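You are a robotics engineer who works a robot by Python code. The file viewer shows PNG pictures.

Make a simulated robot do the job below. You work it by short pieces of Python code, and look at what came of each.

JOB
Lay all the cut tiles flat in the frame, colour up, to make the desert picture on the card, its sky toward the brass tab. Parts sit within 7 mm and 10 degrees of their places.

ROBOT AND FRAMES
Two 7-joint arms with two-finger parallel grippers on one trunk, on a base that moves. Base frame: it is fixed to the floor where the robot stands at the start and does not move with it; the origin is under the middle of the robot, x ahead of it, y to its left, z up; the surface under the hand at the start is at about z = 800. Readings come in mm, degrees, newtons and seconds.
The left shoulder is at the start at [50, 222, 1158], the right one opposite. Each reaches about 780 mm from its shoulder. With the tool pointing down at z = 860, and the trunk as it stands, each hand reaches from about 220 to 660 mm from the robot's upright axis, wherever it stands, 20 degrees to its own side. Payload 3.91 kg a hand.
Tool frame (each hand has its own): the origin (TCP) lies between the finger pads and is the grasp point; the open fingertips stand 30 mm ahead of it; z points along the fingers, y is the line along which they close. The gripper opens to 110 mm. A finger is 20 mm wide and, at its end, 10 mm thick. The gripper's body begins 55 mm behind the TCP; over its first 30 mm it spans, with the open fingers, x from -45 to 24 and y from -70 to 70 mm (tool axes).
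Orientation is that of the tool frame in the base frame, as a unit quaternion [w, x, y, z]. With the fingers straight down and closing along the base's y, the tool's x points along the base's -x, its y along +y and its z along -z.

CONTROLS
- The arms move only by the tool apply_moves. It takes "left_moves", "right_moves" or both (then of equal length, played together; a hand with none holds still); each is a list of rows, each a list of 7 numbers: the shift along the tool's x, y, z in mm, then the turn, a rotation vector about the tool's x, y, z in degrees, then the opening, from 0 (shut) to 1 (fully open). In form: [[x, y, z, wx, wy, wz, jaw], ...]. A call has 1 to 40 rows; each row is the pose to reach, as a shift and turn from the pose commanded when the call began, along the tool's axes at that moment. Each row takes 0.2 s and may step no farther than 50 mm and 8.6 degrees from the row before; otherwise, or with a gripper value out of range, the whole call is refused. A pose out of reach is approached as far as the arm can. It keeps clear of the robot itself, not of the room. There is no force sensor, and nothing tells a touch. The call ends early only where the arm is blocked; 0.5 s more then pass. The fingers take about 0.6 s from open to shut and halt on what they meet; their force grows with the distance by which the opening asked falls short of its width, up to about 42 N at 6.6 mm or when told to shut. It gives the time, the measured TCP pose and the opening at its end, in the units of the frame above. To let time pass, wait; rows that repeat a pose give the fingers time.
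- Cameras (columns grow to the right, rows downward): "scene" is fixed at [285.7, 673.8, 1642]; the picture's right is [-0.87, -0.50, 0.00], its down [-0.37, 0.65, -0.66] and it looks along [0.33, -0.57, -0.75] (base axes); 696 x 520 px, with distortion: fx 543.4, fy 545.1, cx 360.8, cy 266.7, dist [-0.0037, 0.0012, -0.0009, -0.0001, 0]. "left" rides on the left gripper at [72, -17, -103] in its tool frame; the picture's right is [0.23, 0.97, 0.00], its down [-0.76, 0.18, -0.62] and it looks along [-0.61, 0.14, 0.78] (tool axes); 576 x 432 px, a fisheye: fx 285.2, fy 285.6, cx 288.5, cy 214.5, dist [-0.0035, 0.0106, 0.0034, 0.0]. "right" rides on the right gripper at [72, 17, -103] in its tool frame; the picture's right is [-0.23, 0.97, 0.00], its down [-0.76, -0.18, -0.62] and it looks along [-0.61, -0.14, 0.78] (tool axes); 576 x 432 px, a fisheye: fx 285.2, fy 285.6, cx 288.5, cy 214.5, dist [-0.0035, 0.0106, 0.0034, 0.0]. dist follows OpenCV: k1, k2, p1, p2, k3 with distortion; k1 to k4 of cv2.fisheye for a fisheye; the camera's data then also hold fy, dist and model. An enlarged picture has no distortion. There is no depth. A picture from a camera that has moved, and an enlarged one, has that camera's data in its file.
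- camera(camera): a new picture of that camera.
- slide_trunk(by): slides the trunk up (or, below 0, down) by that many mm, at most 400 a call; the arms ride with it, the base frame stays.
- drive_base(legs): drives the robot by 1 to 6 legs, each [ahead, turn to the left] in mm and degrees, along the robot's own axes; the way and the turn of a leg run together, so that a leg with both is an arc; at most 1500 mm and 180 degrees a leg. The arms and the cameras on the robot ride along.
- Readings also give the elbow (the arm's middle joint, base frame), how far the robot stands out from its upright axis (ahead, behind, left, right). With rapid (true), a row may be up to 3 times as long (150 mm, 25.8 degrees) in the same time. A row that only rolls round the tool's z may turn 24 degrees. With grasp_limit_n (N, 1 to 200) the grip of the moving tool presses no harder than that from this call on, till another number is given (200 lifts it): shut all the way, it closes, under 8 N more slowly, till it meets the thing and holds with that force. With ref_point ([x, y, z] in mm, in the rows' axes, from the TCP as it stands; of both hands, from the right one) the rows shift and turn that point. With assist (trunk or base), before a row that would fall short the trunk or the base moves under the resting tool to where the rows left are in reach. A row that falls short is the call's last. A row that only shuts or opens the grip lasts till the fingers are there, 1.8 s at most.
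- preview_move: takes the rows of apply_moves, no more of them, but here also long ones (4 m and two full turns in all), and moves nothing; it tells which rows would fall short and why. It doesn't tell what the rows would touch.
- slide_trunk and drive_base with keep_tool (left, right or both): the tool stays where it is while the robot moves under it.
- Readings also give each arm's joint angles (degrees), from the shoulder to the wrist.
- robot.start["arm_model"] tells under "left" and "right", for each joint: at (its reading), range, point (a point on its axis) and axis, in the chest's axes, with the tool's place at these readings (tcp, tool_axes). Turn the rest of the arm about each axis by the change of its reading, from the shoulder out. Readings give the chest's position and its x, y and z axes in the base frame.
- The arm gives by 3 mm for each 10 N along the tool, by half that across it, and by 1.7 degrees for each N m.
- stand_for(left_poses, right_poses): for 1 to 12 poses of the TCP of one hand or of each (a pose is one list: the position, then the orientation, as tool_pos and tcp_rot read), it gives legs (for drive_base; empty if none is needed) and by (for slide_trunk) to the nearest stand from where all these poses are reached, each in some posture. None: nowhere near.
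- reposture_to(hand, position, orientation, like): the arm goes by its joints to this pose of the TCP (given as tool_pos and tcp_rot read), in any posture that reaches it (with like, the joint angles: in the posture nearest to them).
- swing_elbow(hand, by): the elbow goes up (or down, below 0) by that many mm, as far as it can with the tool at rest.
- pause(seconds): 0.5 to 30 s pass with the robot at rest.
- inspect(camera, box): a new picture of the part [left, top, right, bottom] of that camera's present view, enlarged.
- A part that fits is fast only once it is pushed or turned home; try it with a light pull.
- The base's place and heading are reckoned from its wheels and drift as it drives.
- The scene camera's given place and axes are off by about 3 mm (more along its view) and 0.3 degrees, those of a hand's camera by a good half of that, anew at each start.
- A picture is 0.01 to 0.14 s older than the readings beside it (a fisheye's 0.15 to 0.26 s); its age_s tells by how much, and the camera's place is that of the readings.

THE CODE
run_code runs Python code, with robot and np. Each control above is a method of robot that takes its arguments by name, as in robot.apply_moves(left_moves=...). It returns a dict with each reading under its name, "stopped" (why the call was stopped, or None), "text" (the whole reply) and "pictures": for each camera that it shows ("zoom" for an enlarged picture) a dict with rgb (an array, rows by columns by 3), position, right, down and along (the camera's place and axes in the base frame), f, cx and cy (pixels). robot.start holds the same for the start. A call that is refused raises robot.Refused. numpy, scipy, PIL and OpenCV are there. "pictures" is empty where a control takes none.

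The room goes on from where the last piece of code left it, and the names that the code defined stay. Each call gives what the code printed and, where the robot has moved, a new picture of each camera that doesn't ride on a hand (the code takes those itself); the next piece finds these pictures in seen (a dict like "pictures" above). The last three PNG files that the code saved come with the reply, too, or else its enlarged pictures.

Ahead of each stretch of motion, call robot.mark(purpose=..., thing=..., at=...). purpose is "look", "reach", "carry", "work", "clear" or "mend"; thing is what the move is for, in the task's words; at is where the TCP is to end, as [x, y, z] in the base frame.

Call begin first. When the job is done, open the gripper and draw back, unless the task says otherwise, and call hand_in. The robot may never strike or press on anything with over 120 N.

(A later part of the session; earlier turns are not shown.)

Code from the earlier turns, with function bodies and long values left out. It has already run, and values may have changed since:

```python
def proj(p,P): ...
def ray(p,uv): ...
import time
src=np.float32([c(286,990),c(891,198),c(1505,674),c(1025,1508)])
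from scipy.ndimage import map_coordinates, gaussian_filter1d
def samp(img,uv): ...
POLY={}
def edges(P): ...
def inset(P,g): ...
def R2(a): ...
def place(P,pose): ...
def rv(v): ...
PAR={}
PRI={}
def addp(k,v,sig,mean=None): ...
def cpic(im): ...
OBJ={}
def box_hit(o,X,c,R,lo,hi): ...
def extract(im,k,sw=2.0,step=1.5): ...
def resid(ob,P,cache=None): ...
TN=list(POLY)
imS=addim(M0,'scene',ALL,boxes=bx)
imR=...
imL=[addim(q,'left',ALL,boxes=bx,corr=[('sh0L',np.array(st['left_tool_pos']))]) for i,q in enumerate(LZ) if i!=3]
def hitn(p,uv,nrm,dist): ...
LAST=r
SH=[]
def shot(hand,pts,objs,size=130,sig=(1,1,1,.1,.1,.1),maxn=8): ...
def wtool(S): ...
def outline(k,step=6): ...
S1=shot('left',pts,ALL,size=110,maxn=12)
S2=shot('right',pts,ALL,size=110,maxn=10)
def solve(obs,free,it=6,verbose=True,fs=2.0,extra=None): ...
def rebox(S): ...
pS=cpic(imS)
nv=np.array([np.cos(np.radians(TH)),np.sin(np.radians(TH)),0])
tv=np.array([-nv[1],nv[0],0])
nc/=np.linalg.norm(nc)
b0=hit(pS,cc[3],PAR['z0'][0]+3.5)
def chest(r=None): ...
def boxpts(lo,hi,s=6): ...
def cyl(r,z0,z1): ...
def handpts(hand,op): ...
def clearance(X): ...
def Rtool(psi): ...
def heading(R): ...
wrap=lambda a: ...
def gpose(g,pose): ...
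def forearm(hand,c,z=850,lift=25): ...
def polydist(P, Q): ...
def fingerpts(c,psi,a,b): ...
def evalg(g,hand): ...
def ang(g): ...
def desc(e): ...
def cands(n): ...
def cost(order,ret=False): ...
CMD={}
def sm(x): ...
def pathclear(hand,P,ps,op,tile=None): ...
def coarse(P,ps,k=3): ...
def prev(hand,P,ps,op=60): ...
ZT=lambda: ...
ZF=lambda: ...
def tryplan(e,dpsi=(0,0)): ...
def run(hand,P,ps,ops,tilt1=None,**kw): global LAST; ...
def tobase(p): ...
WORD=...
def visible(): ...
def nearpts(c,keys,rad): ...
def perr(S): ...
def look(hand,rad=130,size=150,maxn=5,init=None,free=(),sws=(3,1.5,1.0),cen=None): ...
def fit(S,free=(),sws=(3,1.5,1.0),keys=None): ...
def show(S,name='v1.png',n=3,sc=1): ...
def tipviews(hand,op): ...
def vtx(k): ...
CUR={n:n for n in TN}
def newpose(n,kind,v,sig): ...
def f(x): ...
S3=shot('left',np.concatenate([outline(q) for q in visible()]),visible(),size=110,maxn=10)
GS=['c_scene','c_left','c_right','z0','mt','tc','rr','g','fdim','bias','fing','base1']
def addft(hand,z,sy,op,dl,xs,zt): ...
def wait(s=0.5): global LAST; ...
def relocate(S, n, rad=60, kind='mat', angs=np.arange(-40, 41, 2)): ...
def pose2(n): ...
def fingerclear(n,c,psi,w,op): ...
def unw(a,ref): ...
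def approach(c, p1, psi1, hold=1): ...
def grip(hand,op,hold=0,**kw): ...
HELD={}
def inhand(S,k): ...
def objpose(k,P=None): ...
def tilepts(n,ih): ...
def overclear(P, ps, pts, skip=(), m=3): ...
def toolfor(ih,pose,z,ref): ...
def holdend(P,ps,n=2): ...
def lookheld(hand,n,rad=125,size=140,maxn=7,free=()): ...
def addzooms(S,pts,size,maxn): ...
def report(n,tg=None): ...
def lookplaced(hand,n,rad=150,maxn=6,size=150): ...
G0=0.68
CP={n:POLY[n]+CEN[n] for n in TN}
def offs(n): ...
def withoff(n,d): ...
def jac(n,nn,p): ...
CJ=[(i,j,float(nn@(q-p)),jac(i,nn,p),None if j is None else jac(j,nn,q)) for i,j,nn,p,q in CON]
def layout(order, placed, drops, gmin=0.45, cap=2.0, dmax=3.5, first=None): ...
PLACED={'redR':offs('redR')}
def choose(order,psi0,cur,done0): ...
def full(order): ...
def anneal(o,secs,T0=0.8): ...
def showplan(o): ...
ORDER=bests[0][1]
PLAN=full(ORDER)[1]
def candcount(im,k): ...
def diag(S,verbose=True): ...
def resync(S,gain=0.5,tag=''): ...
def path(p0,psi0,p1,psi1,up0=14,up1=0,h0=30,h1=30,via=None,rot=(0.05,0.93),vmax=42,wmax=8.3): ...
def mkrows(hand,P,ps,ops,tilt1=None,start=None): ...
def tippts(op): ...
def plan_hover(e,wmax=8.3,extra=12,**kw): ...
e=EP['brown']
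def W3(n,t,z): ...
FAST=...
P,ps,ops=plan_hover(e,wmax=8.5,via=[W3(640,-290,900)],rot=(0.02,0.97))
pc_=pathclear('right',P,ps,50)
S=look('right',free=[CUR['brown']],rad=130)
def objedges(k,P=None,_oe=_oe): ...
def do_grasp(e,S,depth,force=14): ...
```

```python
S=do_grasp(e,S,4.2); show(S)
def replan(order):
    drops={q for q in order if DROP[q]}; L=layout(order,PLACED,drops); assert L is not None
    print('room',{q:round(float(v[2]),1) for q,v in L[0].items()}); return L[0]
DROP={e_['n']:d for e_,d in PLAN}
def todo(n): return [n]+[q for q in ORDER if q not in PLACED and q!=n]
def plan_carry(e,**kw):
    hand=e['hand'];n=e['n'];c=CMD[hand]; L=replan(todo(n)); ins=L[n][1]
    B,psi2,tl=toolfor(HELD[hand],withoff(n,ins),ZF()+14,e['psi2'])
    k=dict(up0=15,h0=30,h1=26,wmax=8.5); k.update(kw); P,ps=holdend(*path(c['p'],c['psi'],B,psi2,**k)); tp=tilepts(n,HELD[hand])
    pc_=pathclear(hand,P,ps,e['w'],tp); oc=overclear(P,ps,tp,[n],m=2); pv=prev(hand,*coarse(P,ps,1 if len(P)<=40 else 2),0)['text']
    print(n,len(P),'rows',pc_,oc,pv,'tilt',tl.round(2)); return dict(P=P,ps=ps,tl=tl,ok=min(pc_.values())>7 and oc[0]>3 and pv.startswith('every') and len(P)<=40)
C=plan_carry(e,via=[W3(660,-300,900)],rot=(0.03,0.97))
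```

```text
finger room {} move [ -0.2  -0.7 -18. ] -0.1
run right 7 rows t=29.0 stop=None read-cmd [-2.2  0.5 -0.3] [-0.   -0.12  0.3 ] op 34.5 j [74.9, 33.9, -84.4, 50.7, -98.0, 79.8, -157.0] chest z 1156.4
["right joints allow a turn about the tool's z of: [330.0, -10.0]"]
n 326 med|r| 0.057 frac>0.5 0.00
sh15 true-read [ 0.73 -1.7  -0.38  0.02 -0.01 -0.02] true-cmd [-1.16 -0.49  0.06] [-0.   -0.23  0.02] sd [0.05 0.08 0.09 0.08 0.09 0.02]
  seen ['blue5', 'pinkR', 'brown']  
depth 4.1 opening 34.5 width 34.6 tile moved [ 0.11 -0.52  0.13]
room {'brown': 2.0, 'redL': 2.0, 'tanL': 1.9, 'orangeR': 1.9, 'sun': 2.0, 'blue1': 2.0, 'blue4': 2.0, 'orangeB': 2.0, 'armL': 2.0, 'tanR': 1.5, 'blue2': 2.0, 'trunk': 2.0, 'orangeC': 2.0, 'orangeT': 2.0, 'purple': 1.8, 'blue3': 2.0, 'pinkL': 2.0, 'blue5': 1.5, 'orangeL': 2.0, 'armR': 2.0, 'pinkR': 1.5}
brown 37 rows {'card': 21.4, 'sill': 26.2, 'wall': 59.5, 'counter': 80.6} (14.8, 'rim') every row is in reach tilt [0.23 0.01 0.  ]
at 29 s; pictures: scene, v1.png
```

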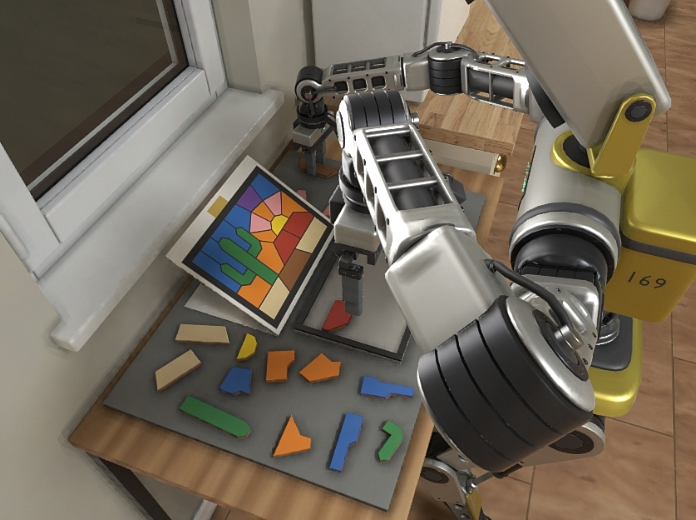

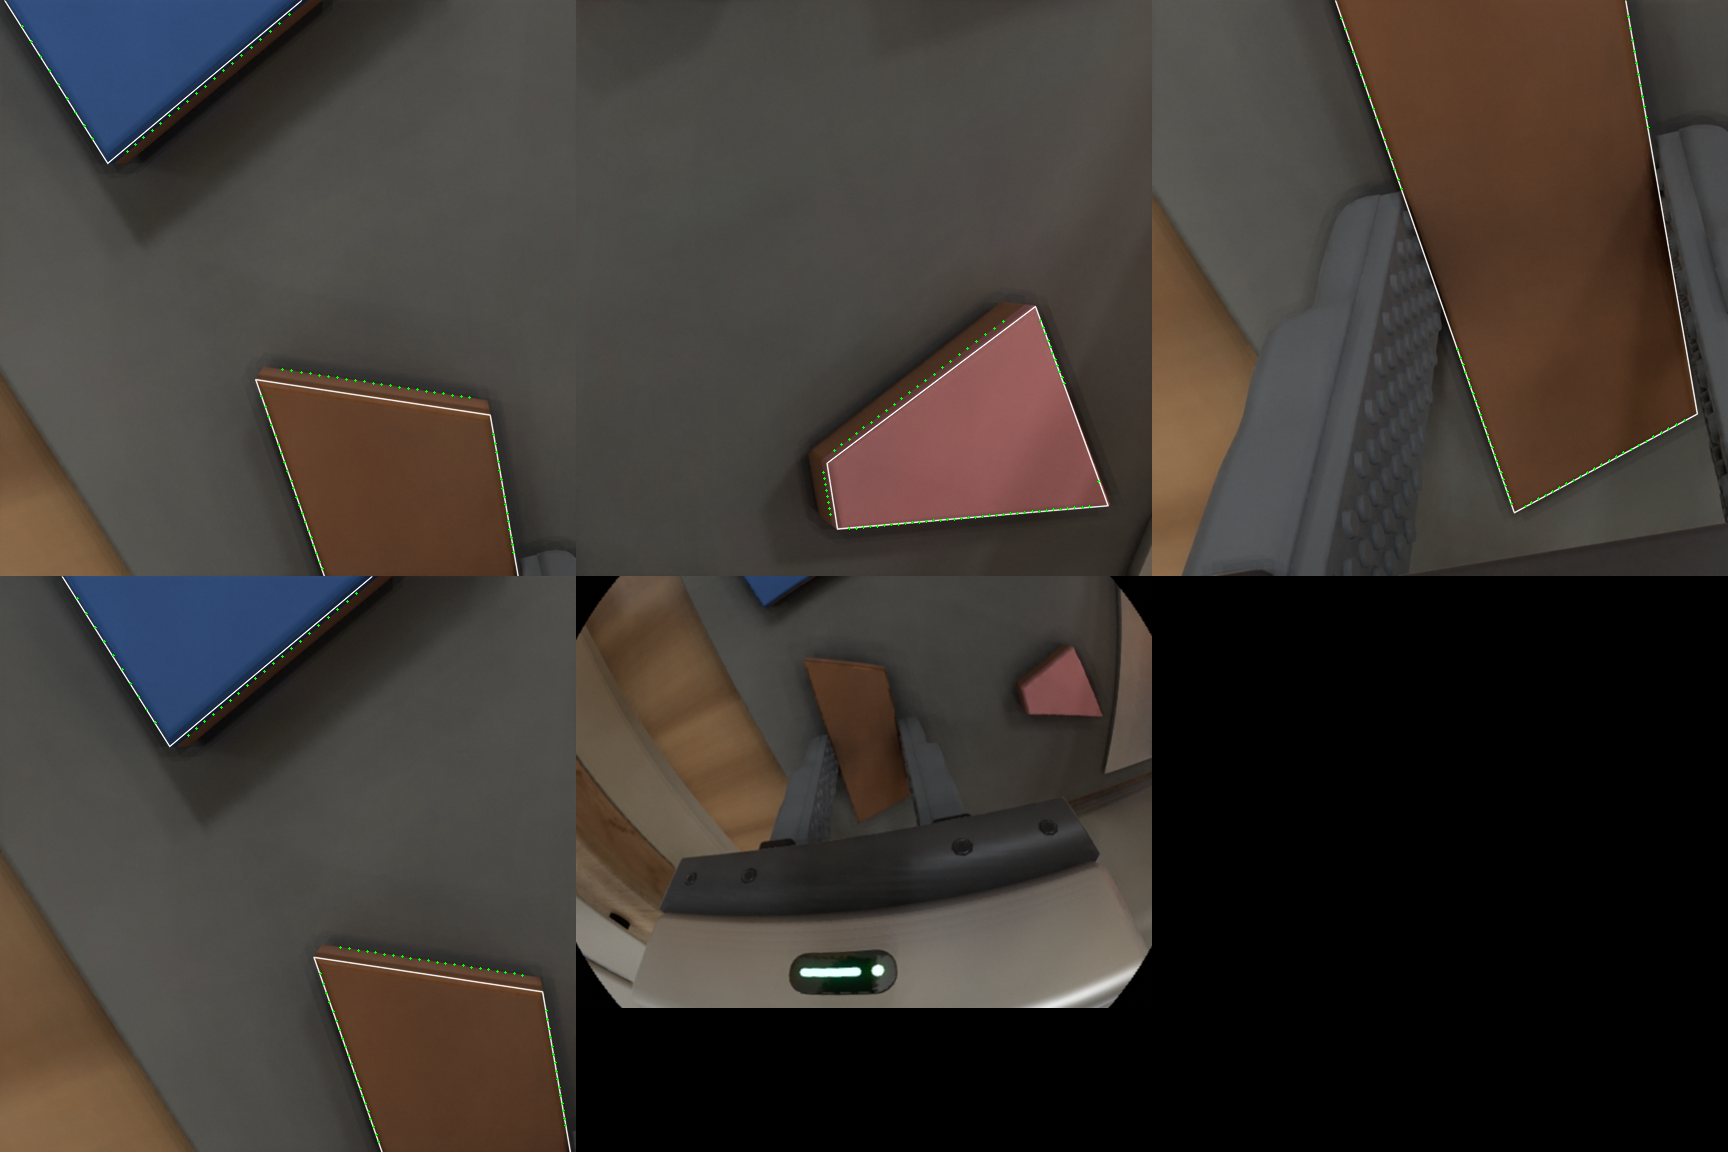

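```python
def do_carry(e,C):
    assert C['ok']; hand=e['hand'];n=e['n']
    robot.mark(purpose='carry',thing=WORD[n],at=tobase(C['P'][-1]-[0,0,9 if DROP[n] else 13.5]))
    run(hand,C['P'],C['ps'],0,C['tl'])
    fr=[CUR[q] for q in PLACED]
    for k in fr: PRI[k]=(PAR[k].copy(),np.array([.15,.15,.15]))
    S=lookheld(hand,n,rad=170,maxn=8,free=fr); diag(S); report(n)
    for q in PLACED:
        o=offs(q)
        if np.abs(o-PLACED[q]).max()>0.3: print('  moved?',q,PLACED[q].round(2),o.round(2))
        PLACED[q]=o
    return S
S=do_carry(e,C); show(S)
```

```text
run right 37 rows t=36.5 stop=None read-cmd [-1.3  0.8 -1.8] [-0.05 -0.33  0.41] op 34.2 j [61.1, 15.5, -74.3, 95.9, -117.4, 99.1, 164.1] chest z 1159.1
["right joints allow a turn about the tool's z of: [20.0, -340.0]"]
n 337 med|r| 0.022 frac>0.5 0.03
sh16 true-read [-0.11 -0.02 -0.2  -0.04  0.02  0.01] true-cmd [-2.22 -0.49 -2.21] [-0.12 -0.12  0.36] sd [0.34 1.48 0.3  0.08 0.14 0.04]
in-hand change [ 0.12  0.05 -0.5   0.35  0.49  0.08] sd [0.09 0.05 0.12 0.32 0.15 0.06]
  seen ['brown']  
brown off (picture x,y) [-0.38  3.11] turn 0.28 worst corner 3.37 bottom above floor 11.74..12.98
at 37 s; pictures: scene, v1.png
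```

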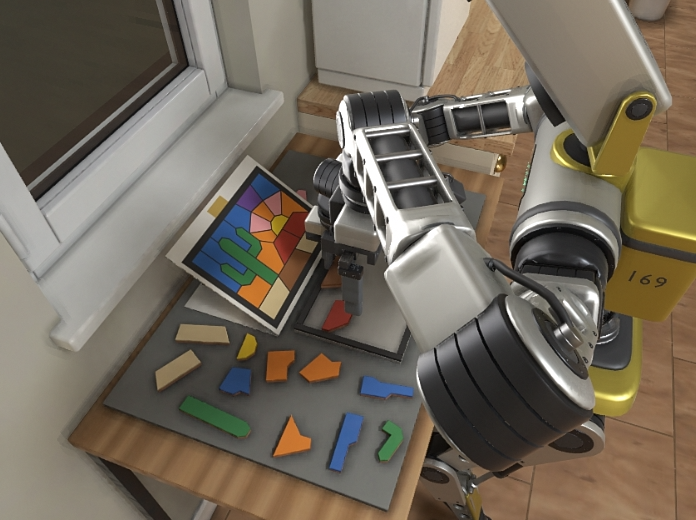

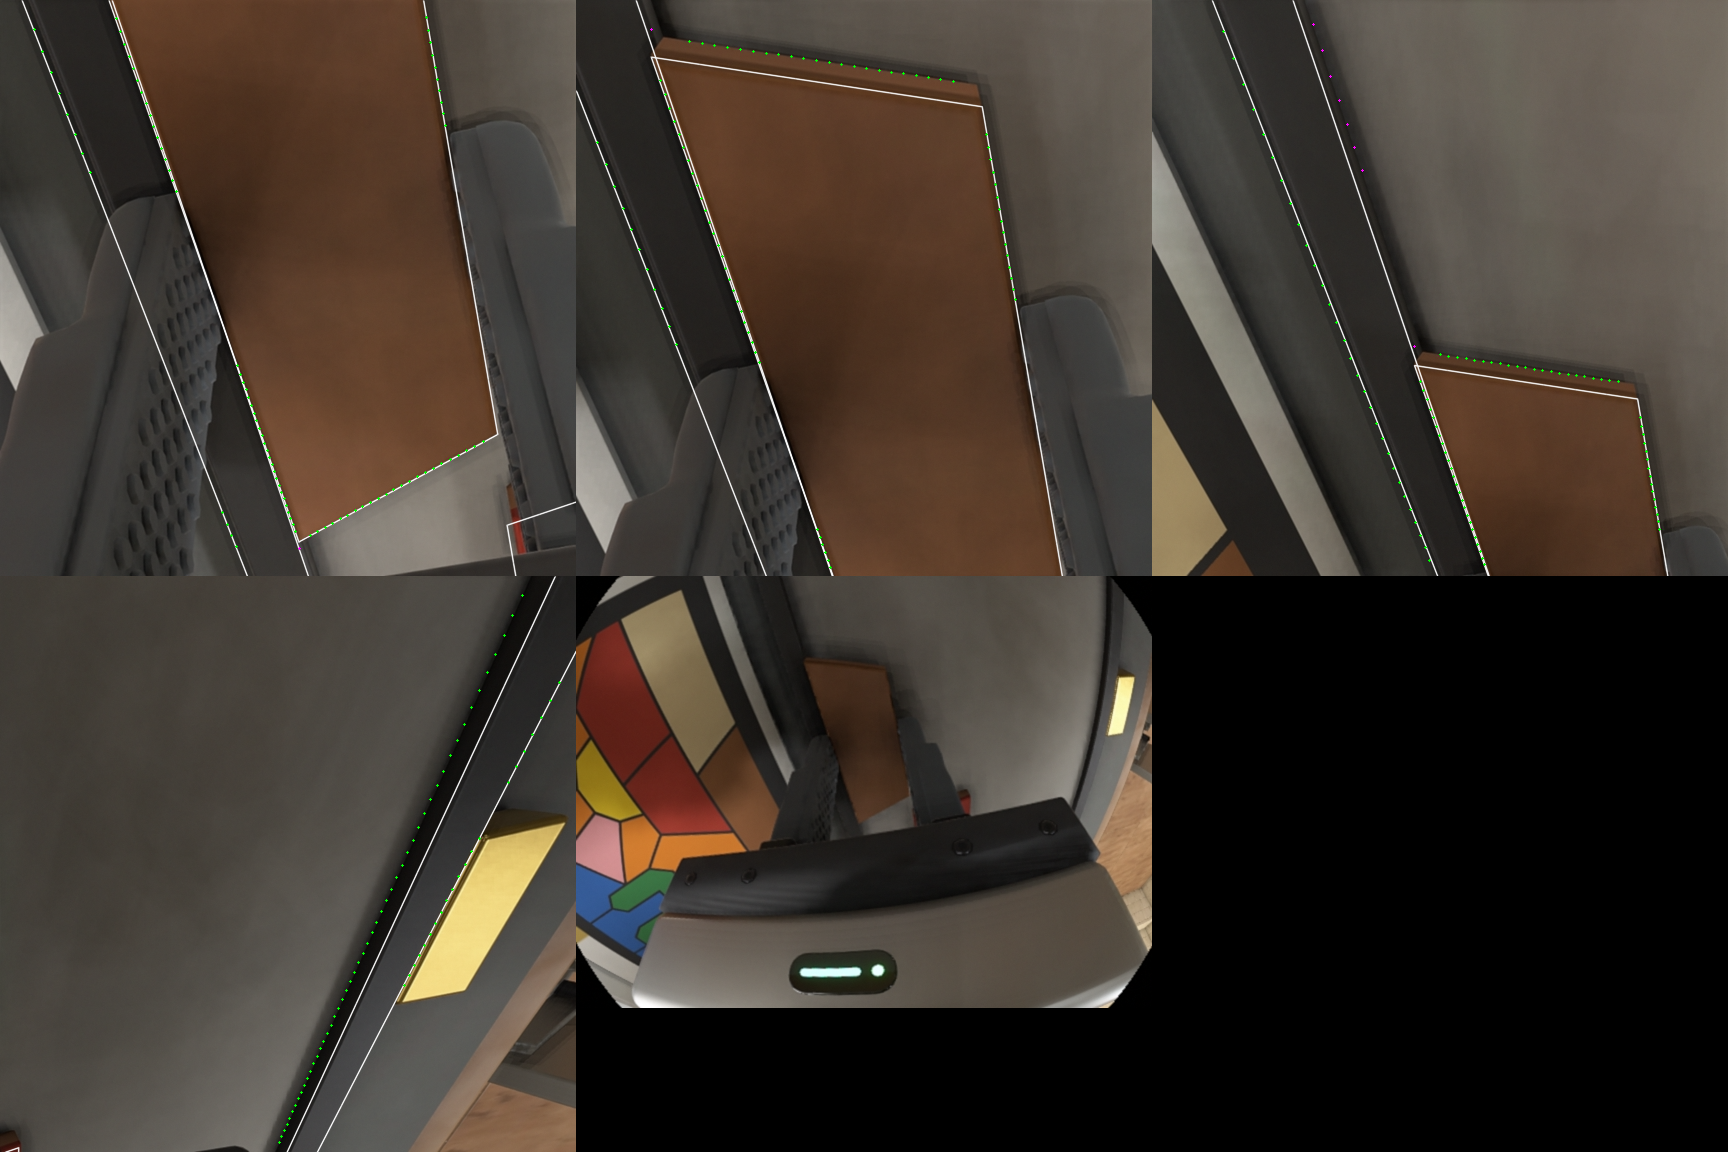

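```python
_A=[];_d=[];_n=[];_L=[]
for q in TN:
    Q=inset(CP[q],1.0); d,nn,L=edges(Q); _A.append(Q);_d.append(d);_n.append(nn);_L.append(L)
CARDE=[np.concatenate(x) for x in(_A,_d,_n,_L)]
X4=hitn(pS,src,nc,b0@nc); ex=(X4[1]-X4[0]+X4[2]-X4[3]);ex/=np.linalg.norm(ex); ey=(X4[0]-X4[3]+X4[1]-X4[2]);ey-=ex*(ey@ex);ey/=np.linalg.norm(ey)
CARD0=(X4.mean(0),np.stack([ex,ey,np.cross(ex,ey)],1)); print(np.linalg.norm(X4[1]-X4[0]))
OBJ['card']=dict(name='card',kind='card',on=False); addp('card',np.zeros(7),[5,5,5,1,1,1,2])
_op=objpose; _oe2=objedges
def objpose(k,P=None,_op=_op):
    if k=='card': v=(P or PAR)[k]; return CARD0[0]+v[:3],rv(v[3:6])@CARD0[1]
    return _op(k,P)
def objedges(k,P=None,_oe2=_oe2):
    if k=='card': s=1+(P or PAR)[k][6]/100; return CARDE[0]*s,CARDE[1],CARDE[2],CARDE[3]*s,0.,0.,0.
    return _oe2(k,P)
def extract_card(im,sw,step=3.0):
    p=cpic(im); img=im['f']; t,Ro=objpose('card'); A,d,nn,L,_,_,_=objedges('card'); ee=[];X=[]
    if Ro[:,2]@(p['position']-t)<20: return None
    for i in range(len(A)):
        if L[i]<12: continue
        s=np.arange(4,L[i]-3.9,step); X.append(np.c_[A[i]+s[:,None]*d[i],np.zeros(len(s))]); ee+=[i]*len(s)
    ee=np.array(ee); X=np.concatenate(X)@Ro.T+t; N=np.c_[nn[ee],np.zeros(len(ee))]@Ro.T; D=np.c_[d[ee],np.zeros(len(ee))]@Ro.T
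    ok=(X-p['position'])@p['along']>20; u=proj(p,X); h,w=img.shape[:2]; ok&=(u[:,0]>8)&(u[:,0]<w-9)&(u[:,1]>8)&(u[:,1]<h-9)
    for b in im.get('boxes',[]): ok&=~box_hit(p['position'],X,*b)
    if ok.sum()<6: return None
    X,N,D,ee,u=X[ok],N[ok],D[ok],ee[ok],u[ok]
    td=proj(p,X+D*0.5)-u; tl=np.linalg.norm(td,axis=1)*2; td/=np.linalg.norm(td,axis=1)[:,None]; nd=np.stack([td[:,1],-td[:,0]],1); sg=((proj(p,X+N*0.5)-u)*nd).sum(1); nd*=np.sign(sg)[:,None]
    pn=np.abs(sg)*2; ppm=float(np.median(np.maximum(tl,pn))); Wd=max(sw*ppm,2.5); ts=np.arange(-Wd-4,Wd+4.01,0.25)
    c=np.mean([samp(img,u[:,None]+ts[None,:,None]*nd[:,None]+(a*tl)[:,None,None]*td[:,None]) for a in(-.8,-.4,0,.4,.8)],0); good=np.isfinite(c).all((1,2))&(pn>2.0); c=np.nan_to_num(c)
    Sg=c.max(-1)-c.min(-1)+0.5*c.max(-1); G_=-gaussian_filter1d(Sg,3,axis=1,order=1)*4; G_=np.where(np.abs(ts)<=Wd,G_,0); j=G_.argmax(1); r=np.arange(len(j)); good&=(G_[r,j]>6)&(np.abs(ts[j])<Wd-.3)
    out=np.zeros(len(j))
    for i in np.nonzero(good)[0]:
        a=j[i]-10;b=j[i]+10; seg=c[i,a:b+1]; wv=seg[-1]-seg[0]
        if np.ptp(seg[-1])>0.45*np.ptp(seg[0]) or wv@wv<300: good[i]=False; continue
        out[i]=ts[b]-np.trapezoid(np.clip((seg-seg[0])@wv/(wv@wv),0,1),ts[a:b+1])
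    if good.sum()<6: return None
    uv=u[good]+out[good,None]*nd[good]; q=dict(im['pic']); q.update(right=np.array([1.,0,0]),down=np.array([0,1.,0]),along=np.array([0,0,1.]))
    return dict(im=im,k='card',e=ee[good],uv=uv,d=ray(q,uv),ppm=ppm,w=np.full(good.sum(),0.6),near=np.zeros(good.sum(),bool))
def getobs(ims,sw,keys=None):
    out=[]
    for im in ims:
        for k in im['objs']:
            if keys is None or k in keys:
                e=extract(im,k,sw)
                if e: out.append(e)
        if keys is None or 'card' in keys:
            e=extract_card(im,sw)
            if e: out.append(e)
    return out
for sw in(3,1.5): solve(getobs([imS],sw,['card']),['card'],fs=5)
for sw in(3,2,1): oc=getobs([imS]+S1['ims']+S2['ims']+S3['ims'],sw,['card']); sd=solve(oc,['card'],fs=5 if sw>1 else 2)
print(PAR['card'].round(2),sd['card'].round(2),[(o['im']['cam'],len(o['e']),np.median(np.abs(resid(o,PAR))).round(2)) for o in oc])
def cardpts():
    t,Ro=objpose('card'); g=np.stack(np.meshgrid(np.arange(-120,121,12),np.arange(-85,0,12)),-1).reshape(-1,2); return np.c_[g,np.zeros(len(g))]@Ro.T+t
addzooms(S,cardpts(),150,2); addzooms(S,outline(CUR['redR'],3),100,1)
PAR[S['key']][:]=0; fit(S,[CUR['brown']],sws=(3,2,1)); report('brown'); HELD['right']=inhand(S,CUR['brown']); show(S)
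```

```text
257.5948846340366
n 1167 med|r| 0.045 frac>0.5 0.00
n 1171 med|r| 0.044 frac>0.5 0.00
n 1498 med|r| 0.051 frac>0.5 0.00
n 1514 med|r| 0.051 frac>0.5 0.00
n 1527 med|r| 0.050 frac>0.5 0.00
[-0.87  1.39  1.82  0.26 -0.13  0.15  0.05] [0.04 0.04 0.06 0.03 0.04 0.02 0.03] [('scene', 1168, np.float64(0.04)), ('right', 25, np.float64(0.06)), ('right', 59, np.float64(0.18)), ('right', 10, np.float64(0.02)), ('right', 124, np.float64(0.1)), ('right', 125, np.float64(0.06)), ('left', 16, np.float64(0.1))]
n 743 med|r| 0.041 frac>0.5 0.10
sh16 true-read [ 0.41  0.3   0.57  0.1  -0.01 -0.13] true-cmd [-1.71 -0.17 -1.45] [ 0.02 -0.16  0.21] sd [0.04 0.07 0.04 0.04 0.02 0.03]
brown off (picture x,y) [-0.08  2.51] turn 0.13 worst corner 2.63 bottom above floor 12.57..13.66
at 37 s; pictures: v1.png
```

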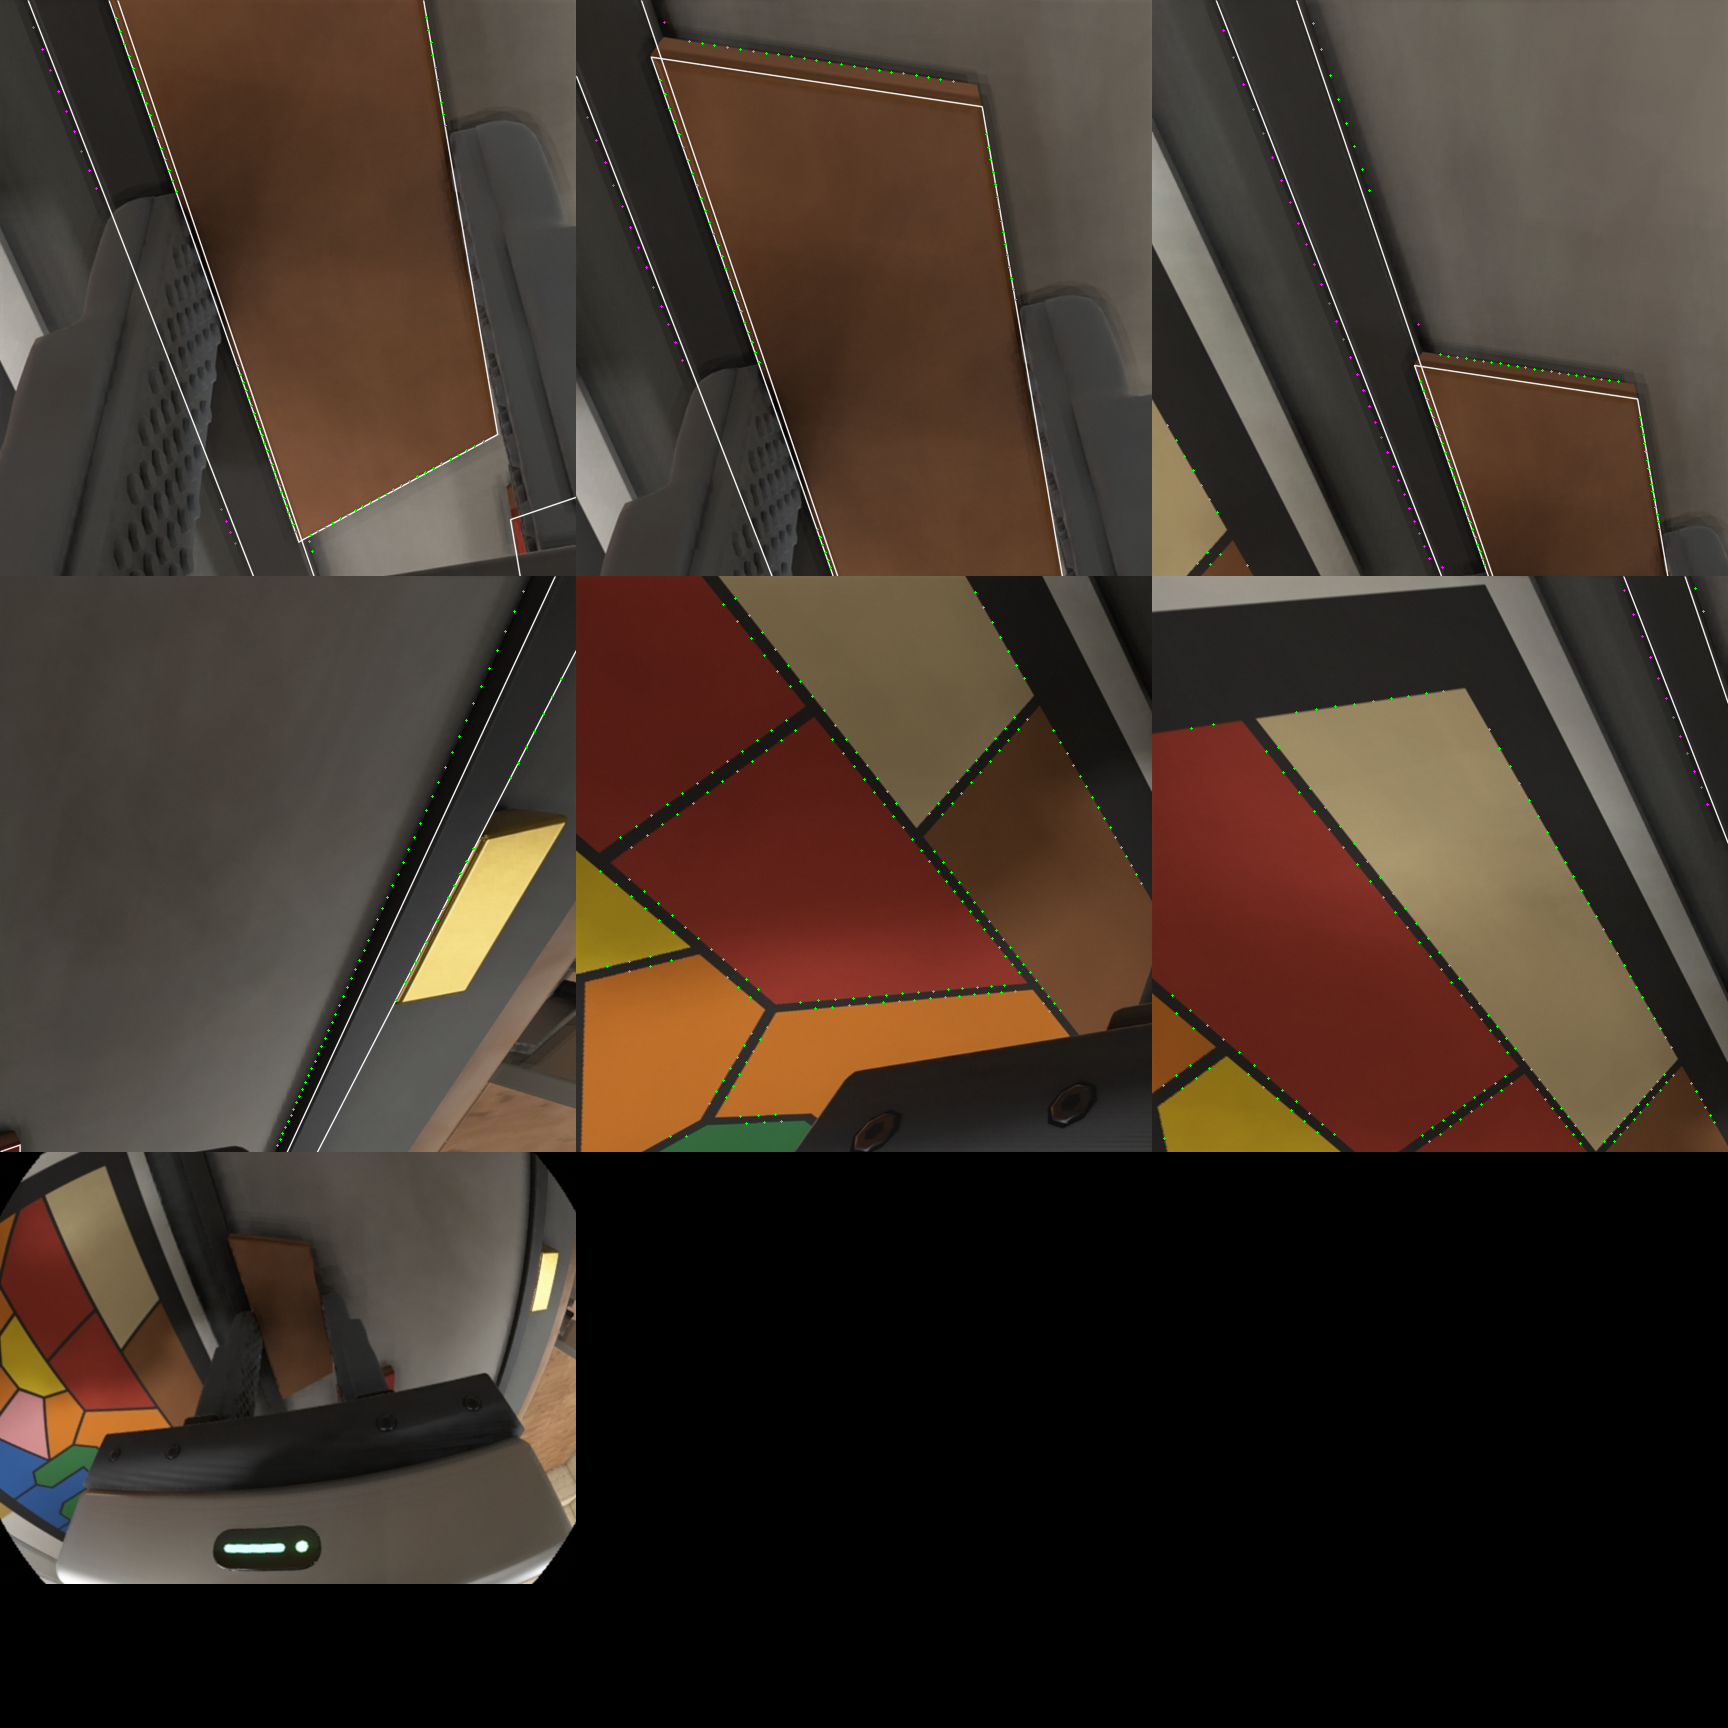

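```python
_ex0=extract
def extract(im,k,sw=2.0,step=1.5,_ex0=_ex0):
    o=_ex0(im,k,sw,step)
    if o is None or k!='frame': return o
    m=o['e']!=4
    if m.sum()<3: return None
    for q in('e','uv','d','w','near'): o[q]=o[q][m]
    o['w'][o['e']>3]*=0.6
    return o
def lookheld(hand,n,rad=125,size=140,maxn=7,free=()):
    c=CMD[hand]; keys=[q for q in visible() if OBJ[q]['name']!=n and(q=='frame' or np.linalg.norm(objpose(q)[0][:2]-c['p'][:2])<rad+90)]
    ih=HELD[hand]; own=tilepts(n,ih)@c['R'].T+c['p']+[0,0,10]
    S=shot(hand,own,[],size=size,maxn=2,sig=(1.5,1.5,1.5,.15,.15,.15)); S['cmd']=dict(c)
    addzooms(S,nearpts(c['p'],keys,90),size,3); addzooms(S,nearpts(c['p'],keys,rad),size+20,maxn-4); addzooms(S,cardpts(),150,1)
    k=newpose(n,'hand',np.zeros(6),[1,.3,.3,.4,1.0,1]); OBJ[k].update(S=S,t=ih[0],R=ih[1])
    for im in S['ims']+[S['imf']]: im['objs']=keys+[k]
    fit(S,[k]+list(free)); HELD[hand]=inhand(S,k); print('in-hand change',PAR[k].round(2),'sd',S['sd'][k].round(2))
    return S
def gaps(n,d):
    out={}
    for i,j,g,Ji,Jj in CJ:
        if i==n and(j is None or j in PLACED): v=g-Ji@d+(0 if j is None else Jj@PLACED[j]); q=j or 'rim'
        elif j==n and i in PLACED: v=g-Ji@PLACED[i]+Jj@d; q=i
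        else: continue
        out[q]=min(out.get(q,99),round(float(v),1))
    return out
def underfingers(e,B,psi,op):
    F=fingerpts(B[:2],psi,e['w']/2-1,op/2+10); nb=[q for q in PLACED if q!=e['n'] and polydist(F,place(inset(POLY[q],G0),pose2(q))).min()<1.0]
    fl=(F-PAR['frame'][:2])@R2(PAR['frame'][2]); return nb,bool((np.abs(fl)>[129.3,89.3]).any()),bool(((np.abs(fl[:,0])<27)&(fl[:,1]>100.5)).any())
def relheight(e,ins,fin):
    hand=e['hand']; n=e['n']; depth=40-HELD[hand][0][2]+0.3; h=0.3; what=[]
    for d in(ins,fin):
        B,psi,tl=toolfor(HELD[hand],withoff(n,d),ZF(),CMD[hand]['psi']); nb,rim,tab=underfingers(e,B,psi,e['w']+(6 if d is fin else 0))
        if rim: h=max(h,depth-10+5+0.6); what.append('rim')
        if tab: h=max(h,depth-10+TABH+0.8); what.append('tab')
        if nb: h=max(h,depth+0.7); what+=nb
    return h,sorted(set(what))
TABH=8
def do_insert(e,S,ins=None,fin=None):
    hand=e['hand'];n=e['n']; resync(S,0.75,'placehover'); c=CMD[hand]
    L=replan(todo(n)); fin=L[n][0] if fin is None else np.array(fin,float); ins=L[n][1] if ins is None else np.array(ins,float); h,what=relheight(e,ins,fin)
    print('insert',ins.round(1),gaps(n,ins),'final',fin.round(1),gaps(n,fin),'height %.1f'%h,what)
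    B,psi,tl=toolfor(HELD[hand],withoff(n,ins),ZF()+h,c['psi']); B2,psi2,_=toolfor(HELD[hand],withoff(n,fin),ZF()+h,c['psi'])
    P,ps=approach(c,B,psi,hold=0)
    if np.linalg.norm(B2-B)>0.3: P=np.r_[P,[B+(B2-B)*0.6,B2]]; ps=np.r_[ps,psi+(psi2-psi)*0.6,psi2]
    P,ps=holdend(P,ps,2); robot.mark(purpose='carry',thing=WORD[n],at=tobase(B2)); run(hand,P,ps,0,tl)
    return after_insert(e,fin,h)
def after_insert(e,fin,h):
    hand=e['hand'];n=e['n']; fr=[CUR[q] for q in PLACED]
    for k in fr: PRI[k]=(PAR[k].copy(),np.array([.2,.2,.2]))
    S=lookheld(hand,n,rad=170,maxn=8,free=fr); diag(S); report(n); updplaced()
    o=offs(n); print('error to aim',(o-fin).round(2),'gaps',gaps(n,o)); S['fin']=fin; S['h']=h; return S
def updplaced():
    for q in PLACED:
        o=offs(q)
        if np.abs(o-PLACED[q]).max()>0.3: print('  moved?',q,PLACED[q].round(2),o.round(2))
        PLACED[q]=o
fit(S,[CUR['brown']],sws=(1.5,1)); report('brown'); HELD['right']=inhand(S,CUR['brown'])
S=do_insert(e,S); show(S,sc=0.8)
```

```text
n 669 med|r| 0.031 frac>0.5 0.00
sh16 true-read [ 0.44  0.3   0.58  0.1   0.   -0.12] true-cmd [-1.67 -0.16 -1.44] [ 0.02 -0.14  0.22] sd [0.05 0.09 0.04 0.05 0.02 0.04]
brown off (picture x,y) [-0.08  2.48] turn 0.14 worst corner 2.61 bottom above floor 12.59..13.66
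room {'brown': 2.0, 'redL': 2.0, 'tanL': 1.9, 'orangeR': 1.9, 'sun': 2.0, 'blue1': 2.0, 'blue4': 2.0, 'orangeB': 2.0, 'armL': 2.0, 'tanR': 1.5, 'blue2': 2.0, 'trunk': 2.0, 'orangeC': 2.0, 'orangeT': 2.0, 'purple': 1.8, 'blue3': 2.0, 'pinkL': 2.0, 'blue5': 1.5, 'orangeL': 2.0, 'armR': 2.0, 'pinkR': 1.5}
insert [-0.1  0.8 -0. ] {'rim': 2.0} final [-0.1 -0.7 -0. ] {'rim': 0.4} height 0.5 ['rim']
run right 9 rows t=38.4 stop=None read-cmd [-0.9  1.  -1.3] [-0.18 -0.4   0.01] op 34.2 j [60.0, 15.8, -74.7, 94.8, -118.3, 97.4, 163.4] chest z 1159.1
["right joints allow a turn about the tool's z of: [20.0, -340.0]"]
n 404 med|r| 0.023 frac>0.5 0.02
sh17 true-read [-1.82 -1.48  0.22  0.01  0.08 -0.07] true-cmd [-1.47 -0.43  0.16] [-0.13 -0.38 -0.32] sd [0.09 0.13 0.06 0.07 0.03 0.06]
in-hand change [ 0.05 -0.06 -0.09  0.05  0.1  -0.01] sd [0.09 0.05 0.12 0.3  0.15 0.05]
  seen ['brown']  
brown off (picture x,y) [-0.43  0.52] turn -0.31 worst corner 0.95 bottom above floor 0.48..1.17
error to aim [-0.35  1.24 -0.31] gaps {'rim': 1.4}
at 38 s; pictures: scene, v1.png
```

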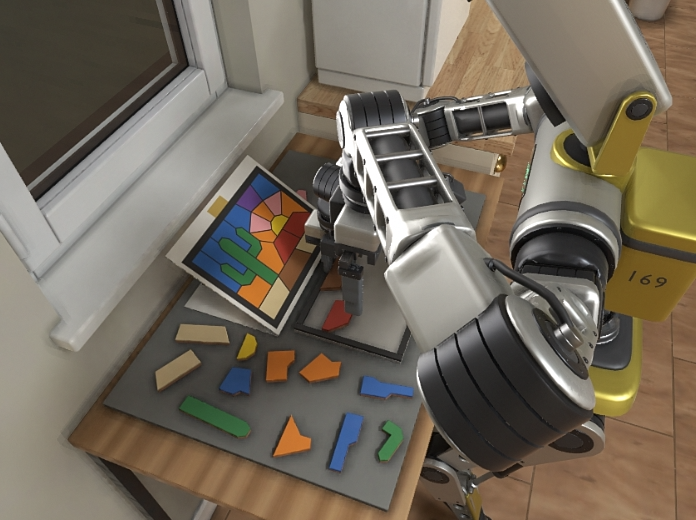

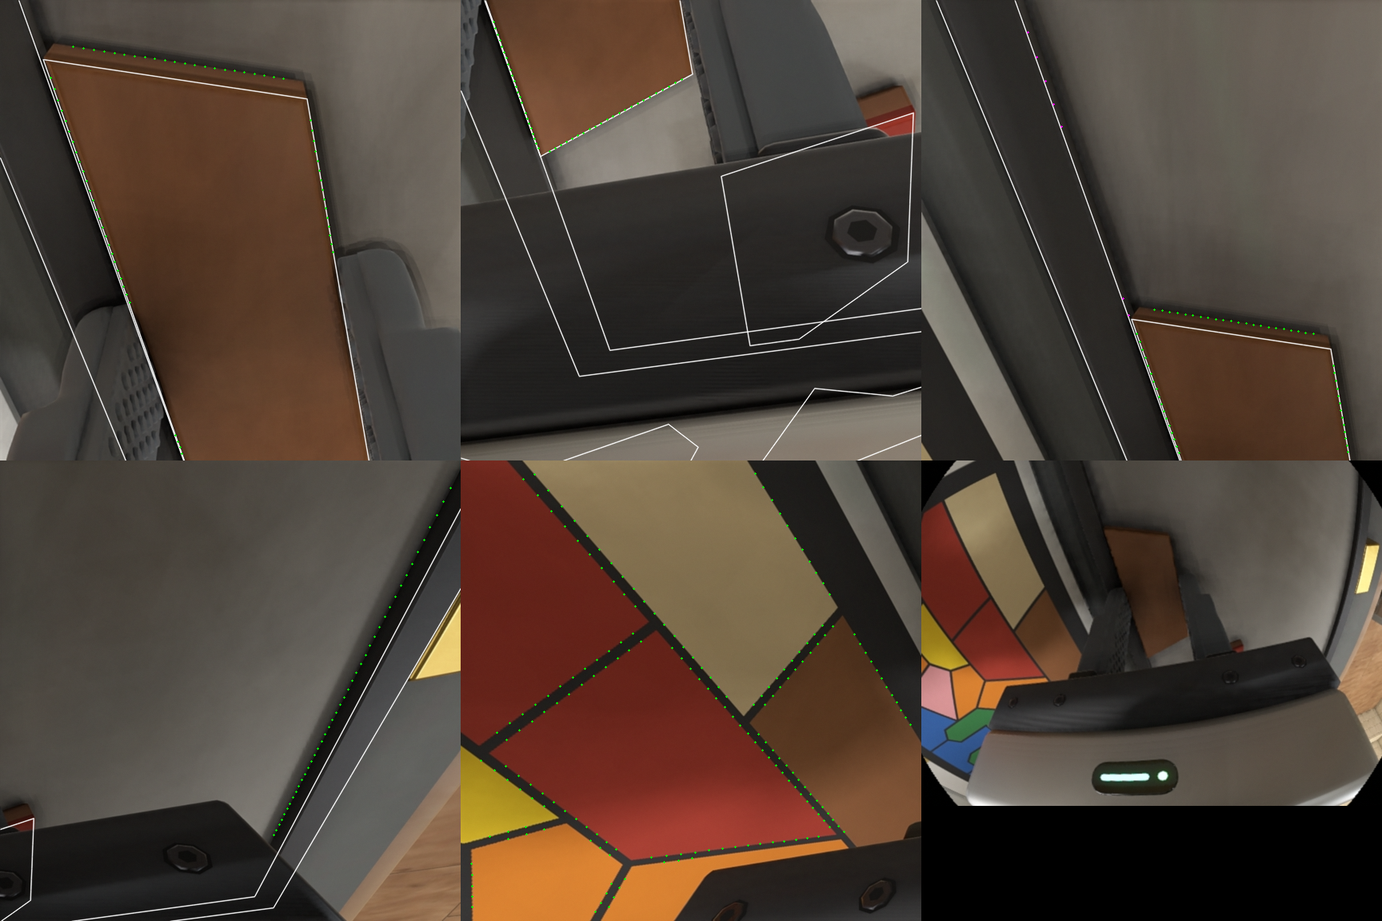

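```python
def do_release(e,S,fix=None,dz=None,wider=6):
    hand=e['hand'];n=e['n']; resync(S,0.75 if fix is not None else 0.4,'placed'); c=CMD[hand]; op=min(110,e['w']+wider)
    if fix is not None:
        t,Ro=objpose(CUR[n]); p,R=wtool(S); tg=withoff(n,np.array(fix,float)); da=wrap(tg[2]-heading(Ro)); da=0 if abs(da)<0.4 else da
        B=np.r_[tg[:2]+R2(da)@(p-t)[:2],p[2]+(dz or 0)]; P=np.array([c['p']+(B-c['p'])*0.6,B,B,B,B]); ps=np.full(5,c['psi']+da); ops=[0,0,0,op,op]
        robot.mark(purpose='carry',thing=WORD[n],at=tobase(B))
        OBJ[CUR[n]].update(kind='held'); PAR[CUR[n]]=np.r_[tg[:2],t[2],0,0,heading(Ro)+da]
    else:
        P=np.array([c['p']]*2); ps=np.full(2,c['psi']); ops=[op,op]; robot.mark(purpose='clear',thing=WORD[n],at=tobase(c['p']))
    run(hand,P,ps,ops,None)
    return lookplaced(e)
def lookplaced(e,rad=170):
    hand=e['hand'];n=e['n']; c=CMD[hand]; t,Ro=objpose(CUR[n]); k=newpose(n,'floor',np.r_[t[:2],heading(Ro)],[2,2,3])
    keys=[q for q in visible() if q=='frame' or np.linalg.norm(objpose(q)[0][:2]-c['p'][:2])<rad+90]
    S=shot(hand,outline(k,4),keys,size=140,maxn=2,sig=(1.5,1.5,1.5,.15,.15,.15)); S['cmd']=dict(c)
    addzooms(S,nearpts(c['p'],keys,90),140,2); addzooms(S,nearpts(c['p'],keys,rad),160,4); addzooms(S,cardpts(),150,2)
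    fr=[CUR[q] for q in PLACED if q!=n]
    for q in fr: PRI[q]=(PAR[q].copy(),np.array([.2,.2,.2]))
    fit(S,[k]+fr); diag(S); report(n); PLACED[n]=offs(n); updplaced(); print('gaps',gaps(n,PLACED[n])); resync(S,0.3,'released'); return S
S=do_release(e,S,fix=[-0.3,-1.1,0]); show(S,sc=0.8)
```

```text
run right 5 rows t=39.7 stop=None read-cmd [-0.6  1.3 -0.9] [-0.09 -0.11  0.25] op 40.5 j [60.0, 15.7, -74.8, 94.4, -118.3, 97.2, 163.0] chest z 1159.1
["right joints allow a turn about the tool's z of: [20.0, -340.0]"]
n 625 med|r| 0.059 frac>0.5 0.00
sh18 true-read [ 0.17 -0.63 -0.42  0.16  0.03 -0.08] true-cmd [ 0.03  0.15 -0.47] [ 0.11 -0.02  0.12] sd [0.05 0.1  0.04 0.05 0.03 0.04]
  seen ['brown']  
brown off (picture x,y) [-0.34 -0.3 ] turn -0.08 worst corner 0.52 bottom above floor -0.00..0.01
gaps {'rim': 0.8}
at 40 s; pictures: scene, v1.png
```

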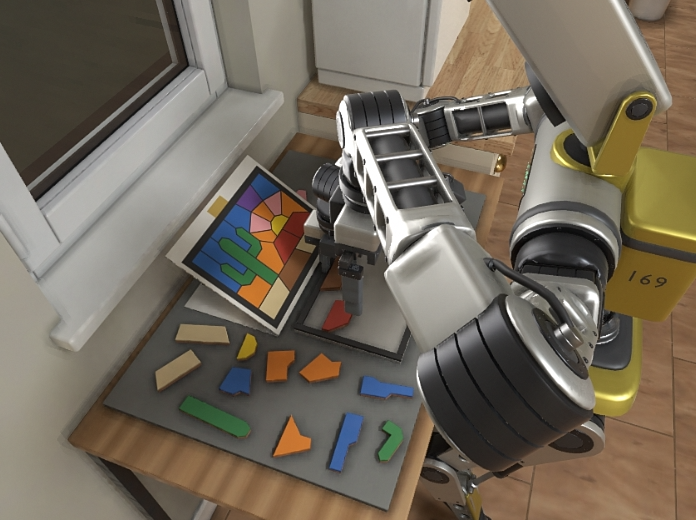

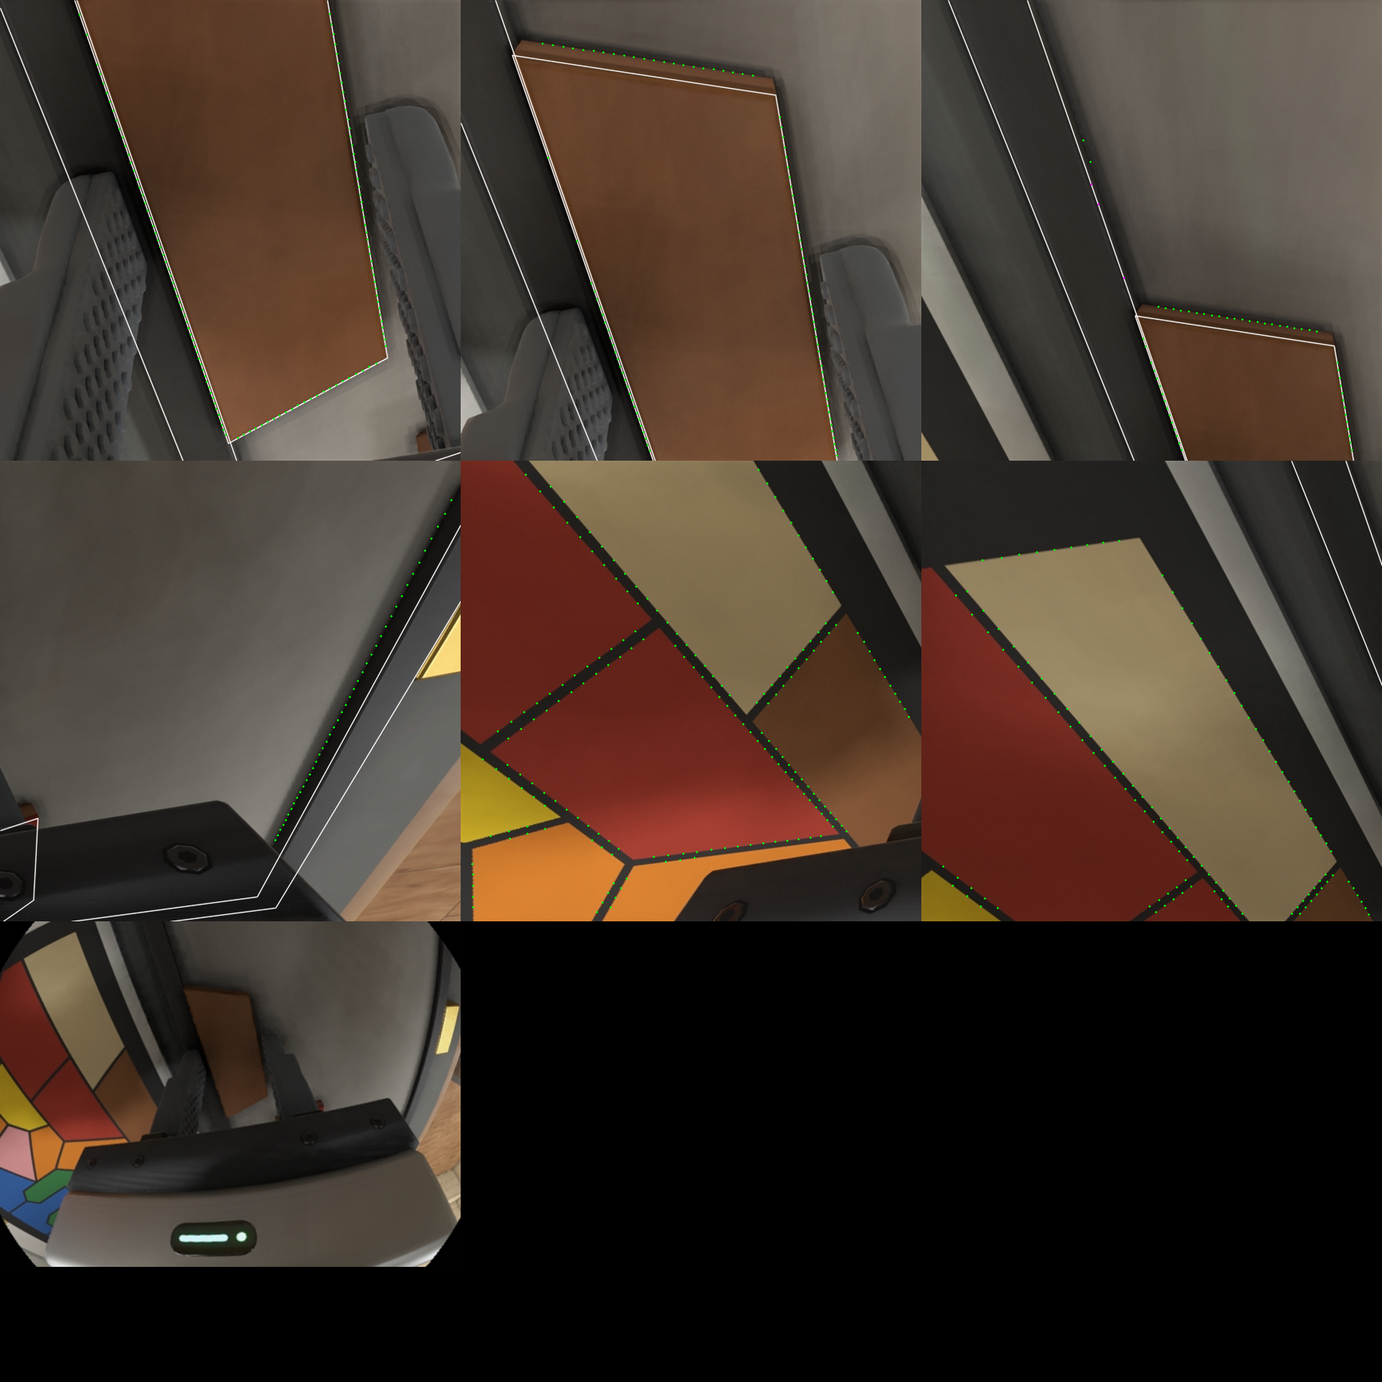

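```python
print(HELD['right'][0].round(2),inhand(S,CUR['brown'])[0].round(2))
def globalBA(shots=None,it=3,refresh=False):
    shots=[q for q in SH if 'ob' in q] if shots is None else shots
    if refresh:
        for q in shots: rebox(q); q['ob']=getobs(q['ims'],1.0)
    obs=OB0+[o for q in shots for o in q['ob']]
    objs=list({o['k'] for o in obs}); sd=solve(obs,objs+GS+['sh0L','sh0R','base_old','sh0','sh1']+[q['key'] for q in shots],it=it)
    for q in ['c_left','c_right','z0','mt','tc','rr','g','fdim','bias','fing','base1','frame','card']: print(q,PAR[q].round(3),sd[q].round(2))
    for q in PLACED: PLACED[q]=offs(q)
    print({q:v.round(2).tolist() for q,v in PLACED.items()})
OB0=getobs([imS]+imR+imL+S1['ims']+S2['ims'],1.0)
t0=time.time(); globalBA(refresh=True); print(time.time()-t0)
for q in SH[-4:]: print(q['key'],PAR[q['key']].round(2),[x.round(2) for x in perr(q)])
```

```text
[-0.94 -1.09 35.27] [-0.66 -0.26 35.59]
n 33646 med|r| 8.846 frac>0.5 0.96
c_left [-0.852 -0.205  2.532  0.148 -0.077  0.134] [0.22 0.28 0.45 0.08 0.07 0.06]
c_right [-1.545 -0.278  1.89  -0.187  0.122  0.133] [0.23 0.29 0.36 0.09 0.08 0.06]
z0 [812.258] [0.55]
mt [0.001 0.002] [0.02 0.02]
tc [2.528] [0.24]
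rr [0.793] [0.25]
g [0.583] [0.05]
fdim [130.754  90.663  11.408   8.613   5.1  ] [0.23 0.36 0.18 0.46 0.37]
bias [-0.001 -0.163 -0.146] [0.15 0.11 0.15]
fing [ 9.71   0.681 29.761] [0.07 0.15 0.27]
base1 [-1.083  1.125 -0.046 -0.008  0.006  0.129] [0.76 0.89 0.28 0.03 0.03 0.09]
frame [594.682  76.609  99.851] [0.63 0.52 0.12]
card [ 0.239  2.013  1.183  0.283 -0.238  0.145  0.248] [0.78 0.72 0.77 0.19 0.22 0.15 0.32]
{'redR': [-0.06, 2.01, 0.09], 'brown': [-0.53, -0.52, -0.17]}
17.323414087295532
sh15 [ 0.89 -0.97 -0.89 -0.02 -0.01 -0.01] [array([-0.62, -0.81, -0.59]), array([-0.04, -0.21, -0.02])]
sh16 [ 0.68  0.56  0.19  0.01 -0.02 -0.01] [array([-0.82, -0.75, -1.92]), array([-0.07, -0.16,  0.28])]
sh17 [-1.83 -2.27  0.56 -0.08  0.06 -0.01] [array([-0.87, -2.07,  0.4 ]), array([-0.22, -0.39, -0.31])]
sh18 [ 0.35 -0.33 -0.61  0.   -0.   -0.02] [array([ 0.83, -0.4 , -0.75]), array([-0.05, -0.05,  0.12])]
at 40 s; pictures: none, as the robot has not moved
```

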